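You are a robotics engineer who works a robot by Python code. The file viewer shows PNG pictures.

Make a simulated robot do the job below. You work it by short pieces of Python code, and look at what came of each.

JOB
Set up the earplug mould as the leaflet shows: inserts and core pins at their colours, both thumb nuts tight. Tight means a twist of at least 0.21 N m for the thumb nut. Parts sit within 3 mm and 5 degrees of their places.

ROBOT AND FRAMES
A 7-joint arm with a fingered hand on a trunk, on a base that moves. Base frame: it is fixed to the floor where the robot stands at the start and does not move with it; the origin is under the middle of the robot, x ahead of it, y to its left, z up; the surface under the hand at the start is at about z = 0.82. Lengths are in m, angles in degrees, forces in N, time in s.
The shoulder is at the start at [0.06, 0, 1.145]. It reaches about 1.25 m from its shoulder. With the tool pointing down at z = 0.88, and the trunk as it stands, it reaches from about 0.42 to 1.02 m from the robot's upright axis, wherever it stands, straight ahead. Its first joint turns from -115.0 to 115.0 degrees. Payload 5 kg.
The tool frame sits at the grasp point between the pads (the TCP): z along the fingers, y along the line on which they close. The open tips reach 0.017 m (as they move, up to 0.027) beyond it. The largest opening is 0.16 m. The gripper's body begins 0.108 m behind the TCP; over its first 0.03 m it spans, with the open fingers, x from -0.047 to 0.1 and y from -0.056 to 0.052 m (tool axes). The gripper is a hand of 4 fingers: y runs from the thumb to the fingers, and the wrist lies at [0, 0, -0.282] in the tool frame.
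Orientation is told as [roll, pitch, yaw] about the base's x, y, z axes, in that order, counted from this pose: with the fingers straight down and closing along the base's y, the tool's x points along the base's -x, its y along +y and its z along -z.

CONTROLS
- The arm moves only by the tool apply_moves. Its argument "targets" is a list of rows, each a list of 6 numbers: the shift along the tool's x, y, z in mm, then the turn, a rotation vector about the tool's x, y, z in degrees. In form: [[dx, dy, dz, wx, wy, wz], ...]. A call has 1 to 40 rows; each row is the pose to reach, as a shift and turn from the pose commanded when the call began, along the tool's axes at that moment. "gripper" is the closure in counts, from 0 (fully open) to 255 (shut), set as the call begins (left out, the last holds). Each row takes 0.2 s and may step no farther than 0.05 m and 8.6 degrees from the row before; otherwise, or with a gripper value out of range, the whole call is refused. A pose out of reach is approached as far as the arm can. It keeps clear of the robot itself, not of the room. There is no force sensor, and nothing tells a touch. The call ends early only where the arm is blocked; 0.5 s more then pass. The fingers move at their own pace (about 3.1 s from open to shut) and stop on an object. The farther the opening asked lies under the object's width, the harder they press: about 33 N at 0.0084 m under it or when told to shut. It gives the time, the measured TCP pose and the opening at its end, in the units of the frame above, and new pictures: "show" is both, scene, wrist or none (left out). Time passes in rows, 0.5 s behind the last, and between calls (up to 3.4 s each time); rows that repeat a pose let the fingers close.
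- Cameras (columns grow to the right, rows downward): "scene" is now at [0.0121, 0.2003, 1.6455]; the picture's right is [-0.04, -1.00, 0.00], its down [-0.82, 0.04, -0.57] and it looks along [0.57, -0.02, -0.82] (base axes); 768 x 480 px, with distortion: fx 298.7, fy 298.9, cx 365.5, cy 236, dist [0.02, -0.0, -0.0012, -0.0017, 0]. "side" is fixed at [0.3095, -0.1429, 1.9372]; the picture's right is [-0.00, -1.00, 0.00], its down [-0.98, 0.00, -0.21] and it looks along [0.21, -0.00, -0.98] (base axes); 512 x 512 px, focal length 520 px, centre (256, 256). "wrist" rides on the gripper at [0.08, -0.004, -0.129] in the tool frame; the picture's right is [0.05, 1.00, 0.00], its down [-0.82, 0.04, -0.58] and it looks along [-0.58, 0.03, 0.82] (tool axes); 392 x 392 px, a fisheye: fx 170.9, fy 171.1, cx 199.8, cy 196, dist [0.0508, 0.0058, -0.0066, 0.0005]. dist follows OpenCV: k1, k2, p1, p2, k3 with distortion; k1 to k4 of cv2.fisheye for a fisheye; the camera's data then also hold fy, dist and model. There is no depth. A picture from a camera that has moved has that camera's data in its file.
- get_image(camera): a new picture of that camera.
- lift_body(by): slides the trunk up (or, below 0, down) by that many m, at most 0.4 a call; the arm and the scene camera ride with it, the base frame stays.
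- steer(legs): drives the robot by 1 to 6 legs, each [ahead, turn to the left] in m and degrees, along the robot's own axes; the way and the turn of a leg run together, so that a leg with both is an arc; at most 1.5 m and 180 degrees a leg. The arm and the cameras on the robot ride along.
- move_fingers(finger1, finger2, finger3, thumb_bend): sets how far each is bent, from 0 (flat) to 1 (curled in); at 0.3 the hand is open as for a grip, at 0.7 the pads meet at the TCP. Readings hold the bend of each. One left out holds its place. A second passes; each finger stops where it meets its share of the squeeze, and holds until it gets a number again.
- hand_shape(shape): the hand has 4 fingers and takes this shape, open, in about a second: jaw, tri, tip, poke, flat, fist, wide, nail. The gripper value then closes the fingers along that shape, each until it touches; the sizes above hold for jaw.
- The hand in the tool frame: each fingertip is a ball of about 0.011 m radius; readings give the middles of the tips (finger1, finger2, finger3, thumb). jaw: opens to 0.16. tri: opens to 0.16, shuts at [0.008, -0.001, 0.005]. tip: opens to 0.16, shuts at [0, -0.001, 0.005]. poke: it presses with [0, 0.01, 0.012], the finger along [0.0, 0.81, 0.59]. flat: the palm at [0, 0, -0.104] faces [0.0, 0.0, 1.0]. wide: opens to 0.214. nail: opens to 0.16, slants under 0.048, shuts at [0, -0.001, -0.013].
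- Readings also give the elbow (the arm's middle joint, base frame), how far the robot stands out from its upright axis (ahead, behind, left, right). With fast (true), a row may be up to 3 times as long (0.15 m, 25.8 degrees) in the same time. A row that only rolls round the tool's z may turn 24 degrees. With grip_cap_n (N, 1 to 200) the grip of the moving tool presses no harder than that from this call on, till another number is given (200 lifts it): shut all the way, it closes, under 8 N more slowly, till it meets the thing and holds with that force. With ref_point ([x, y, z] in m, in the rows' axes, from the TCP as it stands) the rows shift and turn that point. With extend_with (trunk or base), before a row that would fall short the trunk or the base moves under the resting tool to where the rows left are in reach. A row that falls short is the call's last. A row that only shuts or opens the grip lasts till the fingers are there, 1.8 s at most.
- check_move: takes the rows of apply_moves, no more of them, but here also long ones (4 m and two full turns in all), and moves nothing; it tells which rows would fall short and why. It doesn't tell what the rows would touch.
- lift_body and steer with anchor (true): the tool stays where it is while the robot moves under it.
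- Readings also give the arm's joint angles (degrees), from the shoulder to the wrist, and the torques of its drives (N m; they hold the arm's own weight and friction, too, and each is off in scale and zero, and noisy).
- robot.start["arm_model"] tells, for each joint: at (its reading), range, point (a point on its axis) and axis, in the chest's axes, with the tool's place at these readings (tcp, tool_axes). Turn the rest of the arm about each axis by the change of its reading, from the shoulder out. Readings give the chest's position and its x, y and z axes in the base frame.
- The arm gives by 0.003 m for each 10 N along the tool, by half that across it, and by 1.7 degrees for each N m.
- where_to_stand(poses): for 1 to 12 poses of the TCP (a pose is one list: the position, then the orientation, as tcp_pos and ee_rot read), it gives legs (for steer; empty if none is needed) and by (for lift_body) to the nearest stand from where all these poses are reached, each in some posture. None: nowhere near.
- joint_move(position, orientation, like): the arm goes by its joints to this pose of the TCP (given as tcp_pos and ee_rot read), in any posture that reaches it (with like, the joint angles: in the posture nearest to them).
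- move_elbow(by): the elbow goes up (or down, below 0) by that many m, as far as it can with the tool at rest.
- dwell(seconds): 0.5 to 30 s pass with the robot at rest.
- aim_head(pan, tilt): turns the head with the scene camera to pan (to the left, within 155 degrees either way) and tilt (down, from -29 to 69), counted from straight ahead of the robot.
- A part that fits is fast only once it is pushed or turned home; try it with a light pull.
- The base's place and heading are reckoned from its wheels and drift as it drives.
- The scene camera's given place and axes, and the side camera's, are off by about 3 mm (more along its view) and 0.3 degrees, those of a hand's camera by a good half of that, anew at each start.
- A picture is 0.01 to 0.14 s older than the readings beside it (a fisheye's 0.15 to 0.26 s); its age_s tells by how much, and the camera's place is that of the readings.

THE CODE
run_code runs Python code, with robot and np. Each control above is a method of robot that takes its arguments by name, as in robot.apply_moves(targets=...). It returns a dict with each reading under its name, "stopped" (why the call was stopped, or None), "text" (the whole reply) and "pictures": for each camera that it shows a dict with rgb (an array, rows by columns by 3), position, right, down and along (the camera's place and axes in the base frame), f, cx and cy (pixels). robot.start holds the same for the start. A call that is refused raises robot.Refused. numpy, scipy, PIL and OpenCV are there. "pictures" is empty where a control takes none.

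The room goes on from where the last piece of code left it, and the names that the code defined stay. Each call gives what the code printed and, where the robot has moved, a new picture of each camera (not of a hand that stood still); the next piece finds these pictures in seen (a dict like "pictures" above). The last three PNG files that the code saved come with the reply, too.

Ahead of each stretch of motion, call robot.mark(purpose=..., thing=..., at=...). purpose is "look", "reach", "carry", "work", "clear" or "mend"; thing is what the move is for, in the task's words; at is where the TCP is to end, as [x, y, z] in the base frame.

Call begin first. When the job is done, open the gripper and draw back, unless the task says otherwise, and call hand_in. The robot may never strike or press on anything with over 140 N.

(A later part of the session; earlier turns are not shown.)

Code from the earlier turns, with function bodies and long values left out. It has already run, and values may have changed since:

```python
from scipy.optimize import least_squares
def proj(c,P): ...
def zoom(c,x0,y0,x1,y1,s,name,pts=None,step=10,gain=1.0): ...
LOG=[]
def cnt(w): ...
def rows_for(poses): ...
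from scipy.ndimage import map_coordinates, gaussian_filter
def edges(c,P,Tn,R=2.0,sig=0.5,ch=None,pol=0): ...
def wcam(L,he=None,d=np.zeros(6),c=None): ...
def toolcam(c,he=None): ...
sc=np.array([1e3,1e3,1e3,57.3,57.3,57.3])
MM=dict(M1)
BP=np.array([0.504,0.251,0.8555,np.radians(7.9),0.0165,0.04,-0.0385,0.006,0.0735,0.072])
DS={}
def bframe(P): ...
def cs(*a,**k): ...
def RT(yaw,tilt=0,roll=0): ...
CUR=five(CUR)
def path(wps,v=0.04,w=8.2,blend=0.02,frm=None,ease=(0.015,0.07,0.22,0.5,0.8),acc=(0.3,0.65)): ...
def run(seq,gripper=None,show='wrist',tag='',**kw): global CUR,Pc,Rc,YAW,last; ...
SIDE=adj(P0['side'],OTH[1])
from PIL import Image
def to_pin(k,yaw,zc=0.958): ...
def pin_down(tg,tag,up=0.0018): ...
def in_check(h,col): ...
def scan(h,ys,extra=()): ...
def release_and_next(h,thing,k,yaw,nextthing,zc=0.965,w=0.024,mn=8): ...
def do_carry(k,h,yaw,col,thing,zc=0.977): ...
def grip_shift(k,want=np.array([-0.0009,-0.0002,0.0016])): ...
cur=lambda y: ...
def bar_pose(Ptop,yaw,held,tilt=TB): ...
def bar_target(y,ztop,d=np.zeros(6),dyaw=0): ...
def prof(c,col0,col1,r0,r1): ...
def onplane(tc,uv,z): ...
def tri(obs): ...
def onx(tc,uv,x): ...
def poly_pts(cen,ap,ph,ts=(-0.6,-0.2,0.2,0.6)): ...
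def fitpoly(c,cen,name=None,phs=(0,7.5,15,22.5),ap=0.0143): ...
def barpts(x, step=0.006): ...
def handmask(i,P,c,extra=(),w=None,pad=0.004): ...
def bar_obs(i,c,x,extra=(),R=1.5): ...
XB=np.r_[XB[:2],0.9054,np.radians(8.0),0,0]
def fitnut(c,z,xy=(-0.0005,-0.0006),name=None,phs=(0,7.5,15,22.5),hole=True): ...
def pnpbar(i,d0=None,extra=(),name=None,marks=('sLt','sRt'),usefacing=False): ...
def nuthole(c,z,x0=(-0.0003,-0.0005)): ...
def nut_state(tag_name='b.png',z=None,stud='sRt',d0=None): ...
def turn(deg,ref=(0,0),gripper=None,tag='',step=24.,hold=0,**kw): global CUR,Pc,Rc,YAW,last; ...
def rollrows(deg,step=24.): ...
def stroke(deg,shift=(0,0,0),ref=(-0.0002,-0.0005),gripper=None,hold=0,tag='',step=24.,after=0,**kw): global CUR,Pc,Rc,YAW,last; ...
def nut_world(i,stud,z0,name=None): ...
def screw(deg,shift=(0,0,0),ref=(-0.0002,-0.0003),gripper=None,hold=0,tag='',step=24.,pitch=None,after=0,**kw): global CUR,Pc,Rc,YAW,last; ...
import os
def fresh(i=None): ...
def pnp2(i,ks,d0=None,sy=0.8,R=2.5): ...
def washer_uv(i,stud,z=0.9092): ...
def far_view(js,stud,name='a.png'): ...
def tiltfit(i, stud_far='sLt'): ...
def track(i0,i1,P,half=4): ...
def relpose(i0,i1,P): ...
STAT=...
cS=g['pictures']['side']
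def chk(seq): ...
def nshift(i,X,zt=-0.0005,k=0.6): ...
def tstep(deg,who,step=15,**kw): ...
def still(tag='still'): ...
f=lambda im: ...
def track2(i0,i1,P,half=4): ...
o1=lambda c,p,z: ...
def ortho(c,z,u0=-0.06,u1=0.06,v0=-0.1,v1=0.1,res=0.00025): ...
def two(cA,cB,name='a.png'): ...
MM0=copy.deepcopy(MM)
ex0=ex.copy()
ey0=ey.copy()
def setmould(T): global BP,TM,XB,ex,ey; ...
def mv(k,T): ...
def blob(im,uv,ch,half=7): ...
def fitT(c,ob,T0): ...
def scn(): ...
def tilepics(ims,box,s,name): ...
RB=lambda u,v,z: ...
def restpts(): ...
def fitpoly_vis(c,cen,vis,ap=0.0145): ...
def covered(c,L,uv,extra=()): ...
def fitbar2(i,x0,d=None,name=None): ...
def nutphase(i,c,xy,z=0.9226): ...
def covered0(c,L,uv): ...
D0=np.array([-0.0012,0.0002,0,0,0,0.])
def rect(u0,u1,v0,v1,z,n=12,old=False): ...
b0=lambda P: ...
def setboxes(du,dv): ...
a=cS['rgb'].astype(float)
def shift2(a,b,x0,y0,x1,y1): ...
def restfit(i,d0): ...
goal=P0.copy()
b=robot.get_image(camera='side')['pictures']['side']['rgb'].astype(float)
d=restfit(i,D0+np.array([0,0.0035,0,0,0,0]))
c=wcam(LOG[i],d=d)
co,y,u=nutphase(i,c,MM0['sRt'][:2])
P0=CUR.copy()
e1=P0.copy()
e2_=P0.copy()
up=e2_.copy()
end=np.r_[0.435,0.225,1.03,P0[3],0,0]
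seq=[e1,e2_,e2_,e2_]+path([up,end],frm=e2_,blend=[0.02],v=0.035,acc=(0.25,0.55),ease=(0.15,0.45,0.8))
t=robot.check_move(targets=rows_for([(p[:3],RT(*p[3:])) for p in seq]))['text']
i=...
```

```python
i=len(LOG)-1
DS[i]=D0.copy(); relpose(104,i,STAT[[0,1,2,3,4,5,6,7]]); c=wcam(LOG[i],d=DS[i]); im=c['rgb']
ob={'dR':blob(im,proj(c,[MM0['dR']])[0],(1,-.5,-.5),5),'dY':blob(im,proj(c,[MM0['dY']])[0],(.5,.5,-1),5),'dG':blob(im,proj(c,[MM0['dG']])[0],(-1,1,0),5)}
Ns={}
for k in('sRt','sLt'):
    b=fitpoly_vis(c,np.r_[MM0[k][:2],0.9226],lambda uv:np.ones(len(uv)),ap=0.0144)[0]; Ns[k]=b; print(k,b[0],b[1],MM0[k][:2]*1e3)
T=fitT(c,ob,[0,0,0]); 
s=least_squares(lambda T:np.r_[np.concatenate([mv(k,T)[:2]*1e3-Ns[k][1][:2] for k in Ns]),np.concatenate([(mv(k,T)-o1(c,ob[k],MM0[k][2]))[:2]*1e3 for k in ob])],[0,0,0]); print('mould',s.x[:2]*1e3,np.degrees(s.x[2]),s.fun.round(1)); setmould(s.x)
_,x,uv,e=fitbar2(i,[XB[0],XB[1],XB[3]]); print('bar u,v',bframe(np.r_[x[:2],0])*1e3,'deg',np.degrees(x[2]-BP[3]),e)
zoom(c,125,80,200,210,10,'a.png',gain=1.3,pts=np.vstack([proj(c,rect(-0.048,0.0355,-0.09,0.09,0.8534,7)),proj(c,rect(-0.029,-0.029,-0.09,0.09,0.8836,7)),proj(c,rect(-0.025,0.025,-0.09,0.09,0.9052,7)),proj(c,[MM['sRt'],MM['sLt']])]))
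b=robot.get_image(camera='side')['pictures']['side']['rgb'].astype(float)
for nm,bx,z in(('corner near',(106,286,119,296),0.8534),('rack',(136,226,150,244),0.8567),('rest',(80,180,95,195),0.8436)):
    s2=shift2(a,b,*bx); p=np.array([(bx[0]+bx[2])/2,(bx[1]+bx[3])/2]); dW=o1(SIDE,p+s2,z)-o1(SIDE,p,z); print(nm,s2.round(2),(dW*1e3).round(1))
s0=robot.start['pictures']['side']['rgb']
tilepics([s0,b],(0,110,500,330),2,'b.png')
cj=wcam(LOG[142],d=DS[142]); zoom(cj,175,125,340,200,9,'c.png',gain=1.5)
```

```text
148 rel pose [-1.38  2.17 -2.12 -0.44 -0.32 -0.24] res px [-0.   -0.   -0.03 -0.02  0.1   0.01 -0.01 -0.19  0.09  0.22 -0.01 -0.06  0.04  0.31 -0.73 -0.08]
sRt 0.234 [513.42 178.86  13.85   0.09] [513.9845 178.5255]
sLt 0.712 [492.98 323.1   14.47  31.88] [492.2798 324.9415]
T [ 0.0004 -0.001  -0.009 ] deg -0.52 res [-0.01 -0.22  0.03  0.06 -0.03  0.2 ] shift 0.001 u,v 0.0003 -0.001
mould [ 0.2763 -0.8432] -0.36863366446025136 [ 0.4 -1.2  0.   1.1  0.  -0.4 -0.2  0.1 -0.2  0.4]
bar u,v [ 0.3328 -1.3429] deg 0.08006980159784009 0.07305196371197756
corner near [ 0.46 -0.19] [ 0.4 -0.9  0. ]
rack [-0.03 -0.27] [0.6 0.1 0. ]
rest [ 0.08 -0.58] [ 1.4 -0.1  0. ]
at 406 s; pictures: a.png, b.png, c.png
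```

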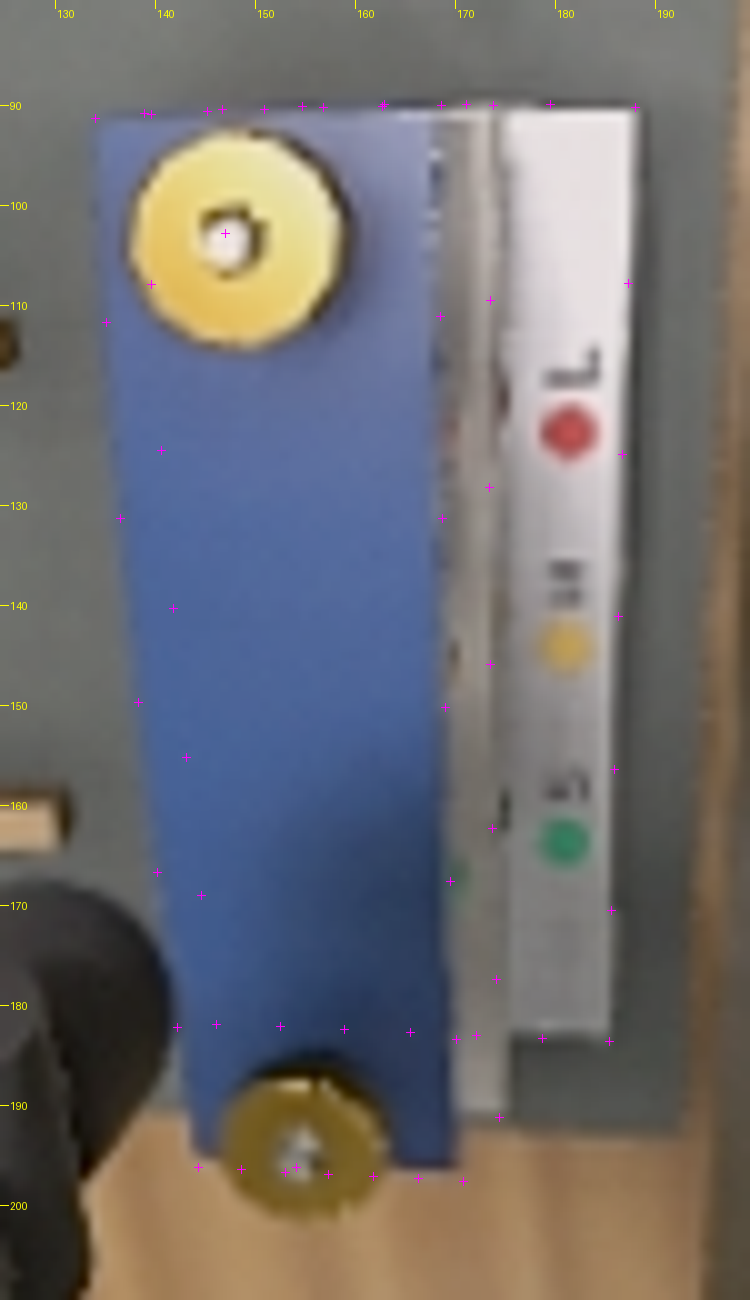

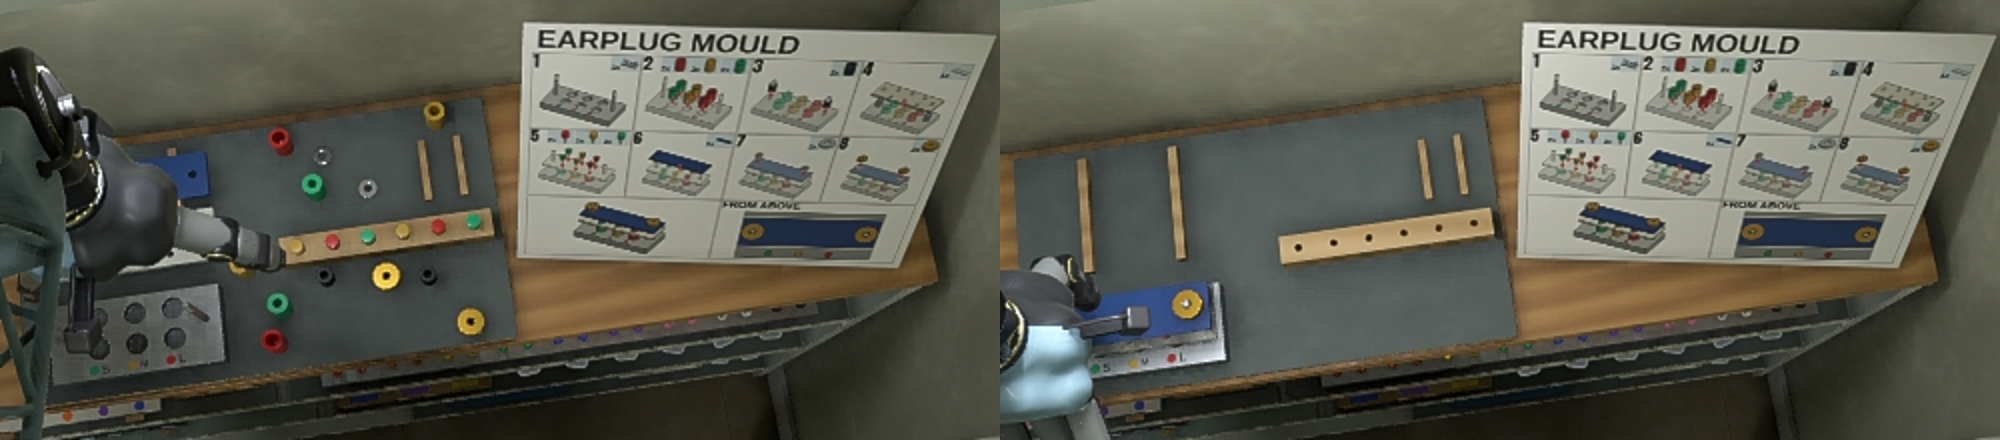

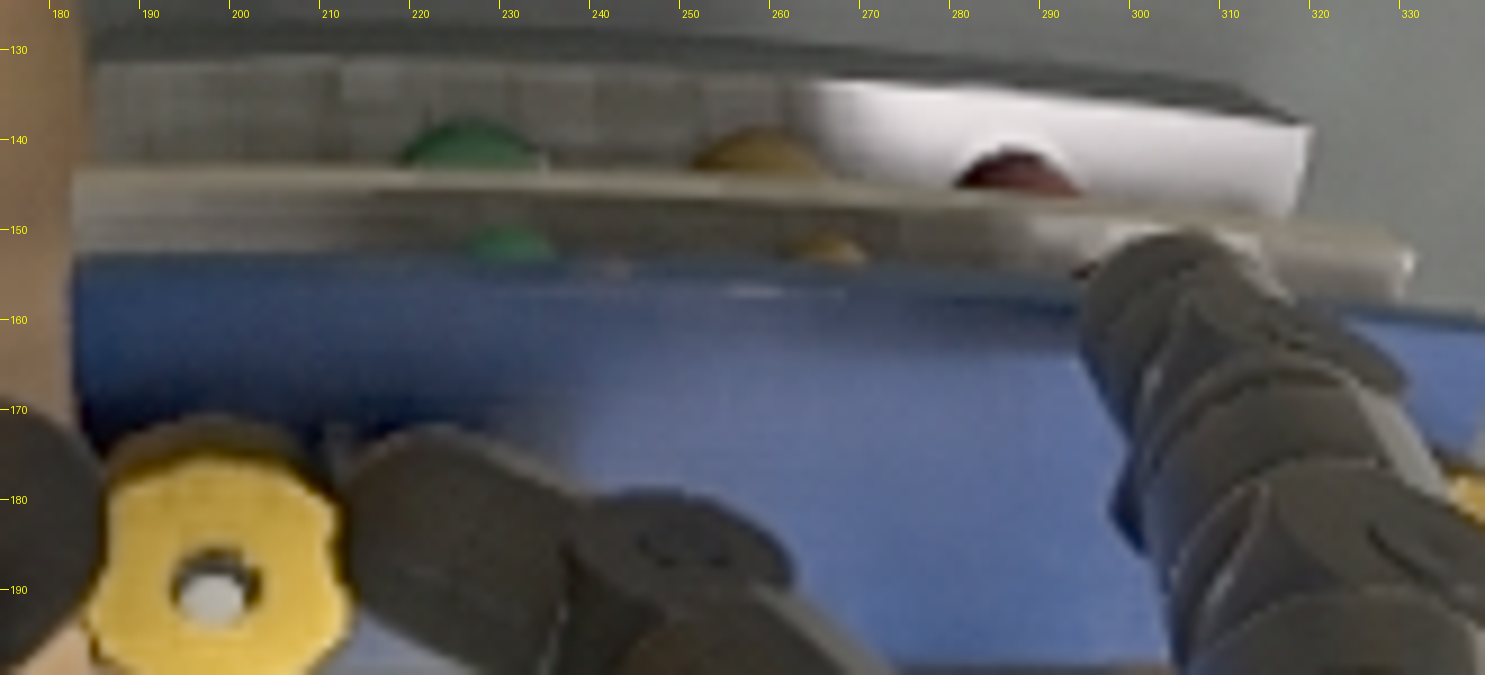

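```python
def barline(j,c,th0,xy0):
    _,x,uv,e=fitbar2(j,[*xy0,th0]); return x,e
tiles=[]
for j,px,th in((139,(199.8,183.8),2.1),(140,(199.4,184.2),0.),(141,(199.2,184.0),0.5),(142,(198.5,189.2),-1.),(143,(202.6,201.8),4.),(144,(202.8,188.4),8.)):
    if j not in DS or j==143: DS[j]=D0+np.r_[(np.array(LOG[j]['r']['tcp_pos'])-LOG[j]['P'])-[0.001,0,0],0,0,0]
    c=wcam(LOG[j],d=DS[j]); X=o1(c,px,0.9226); t=np.radians(th)
    x,e=barline(j,c,t,X[:2]-0.074*np.array([-np.sin(t),np.cos(t)]))
    ft=np.array(LOG[j]['r']['fingertips'])[[1,3]]; q=proj(toolcam(c),ft)
    vis=(lambda uv:~(np.linalg.norm(uv[:,None]-q[None],axis=2)<15.5).any(1)&((uv[:,1]>202) if j==143 else True))
    b=fitpoly_vis(c,X,vis,ap=0.0143)
    print(j,'bar',np.degrees(x[2]).round(1),round(e,2),'flats-bar',[(k[0],round((k[1][3]-np.degrees(x[2]))%30,1)) for k in b[:4]],'off',(b[0][1][:2]-X[:2]*1e3).round(1))
    u0,v0=np.round(px).astype(int); P,_=poly_pts(np.r_[b[0][1][:2]/1e3,0.9226],b[0][1][2]/1e3,b[0][1][3])
    ang=np.radians(b[0][1][3]+15+30*np.arange(12)); V=np.c_[b[0][1][0]/1e3+0.0149*np.cos(ang),b[0][1][1]/1e3+0.0149*np.sin(ang),np.full(12,0.9226)]
    zoom(c,u0-22,v0-22,u0+22,v0+22,14,'t.png',pts=proj(c,V),gain=1.4,step=50); tiles.append(np.array(Image.open('t.png').convert('RGB')))
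os.remove('t.png'); Image.fromarray(np.vstack([np.hstack(tiles[:3]),np.hstack(tiles[3:])])).save('a.png')
```

```text
139 bar 2.1 0.08 flats-bar [(np.float64(0.458), np.float64(4.5)), (np.float64(0.458), np.float64(4.5)), (np.float64(0.458), np.float64(4.5)), (np.float64(0.458), np.float64(4.5))] off [-0.1  0. ]
140 bar -2.2 0.03 flats-bar [(np.float64(0.397), np.float64(11.6)), (np.float64(0.397), np.float64(11.6)), (np.float64(0.465), np.float64(11.4)), (np.float64(0.484), np.float64(11.7))] off [-0.1 -0.2]
141 bar 1.1 0.08 flats-bar [(np.float64(0.288), np.float64(22.1)), (np.float64(0.298), np.float64(22.1)), (np.float64(0.298), np.float64(22.1)), (np.float64(0.298), np.float64(22.1))] off [-0.3 -0.2]
142 bar -1.7 0.13 flats-bar [(np.float64(0.219), np.float64(20.3)), (np.float64(0.22), np.float64(20.3)), (np.float64(0.221), np.float64(20.3)), (np.float64(0.221), np.float64(20.3))] off [-0.4 -0.3]
143 bar 1.7 0.07 flats-bar [(np.float64(0.654), np.float64(27.1)), (np.float64(0.654), np.float64(27.1)), (np.float64(0.654), np.float64(27.1)), (np.float64(0.657), np.float64(27.1))] off [ 0.9 -0.1]
144 bar 8.1 0.09 flats-bar [(np.float64(0.403), np.float64(18.9)), (np.float64(0.421), np.float64(19.1)), (np.float64(0.422), np.float64(19.1)), (np.float64(0.422), np.float64(19.1))] off [-1.7  0.4]
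at 406 s; pictures: a.png
```

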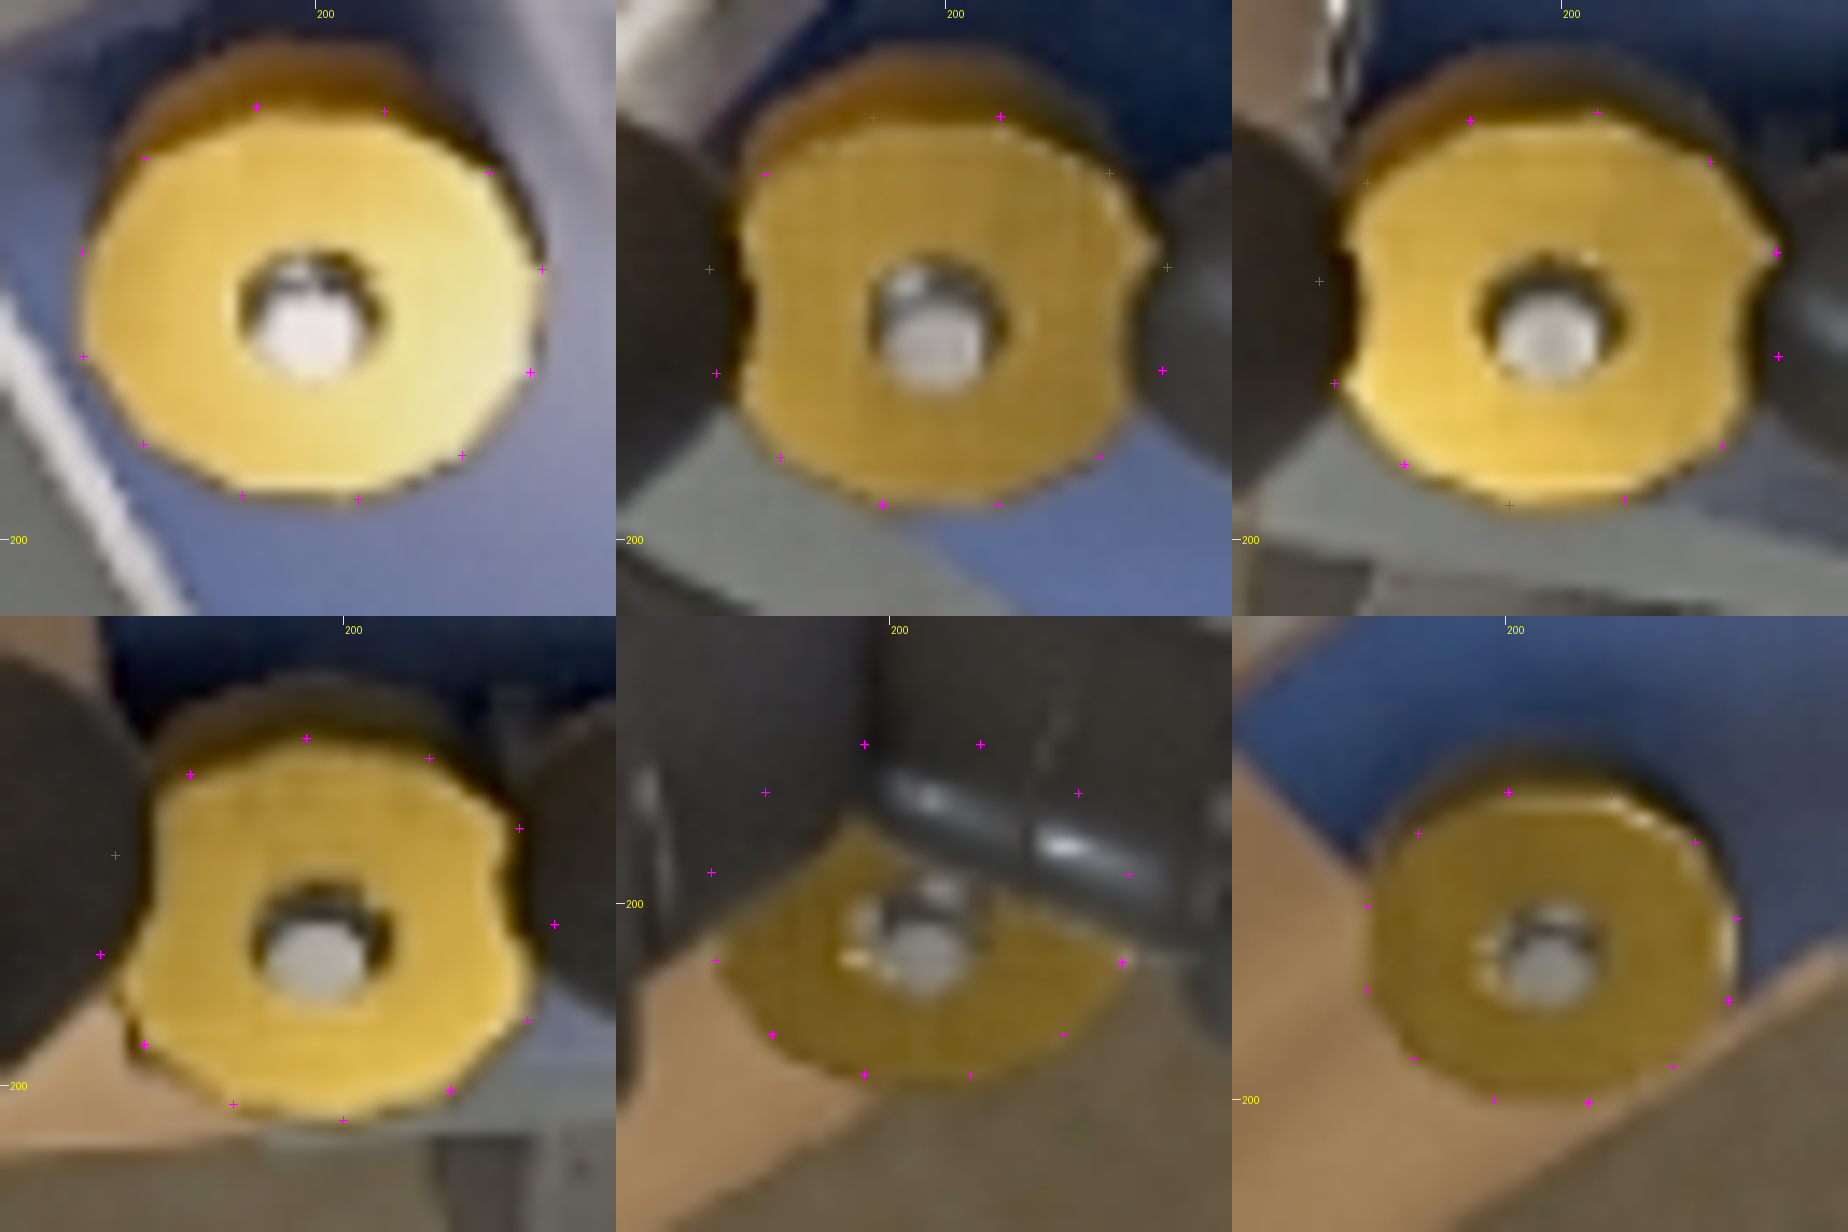

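Request:
hand_in()

```text
Handed in.
```

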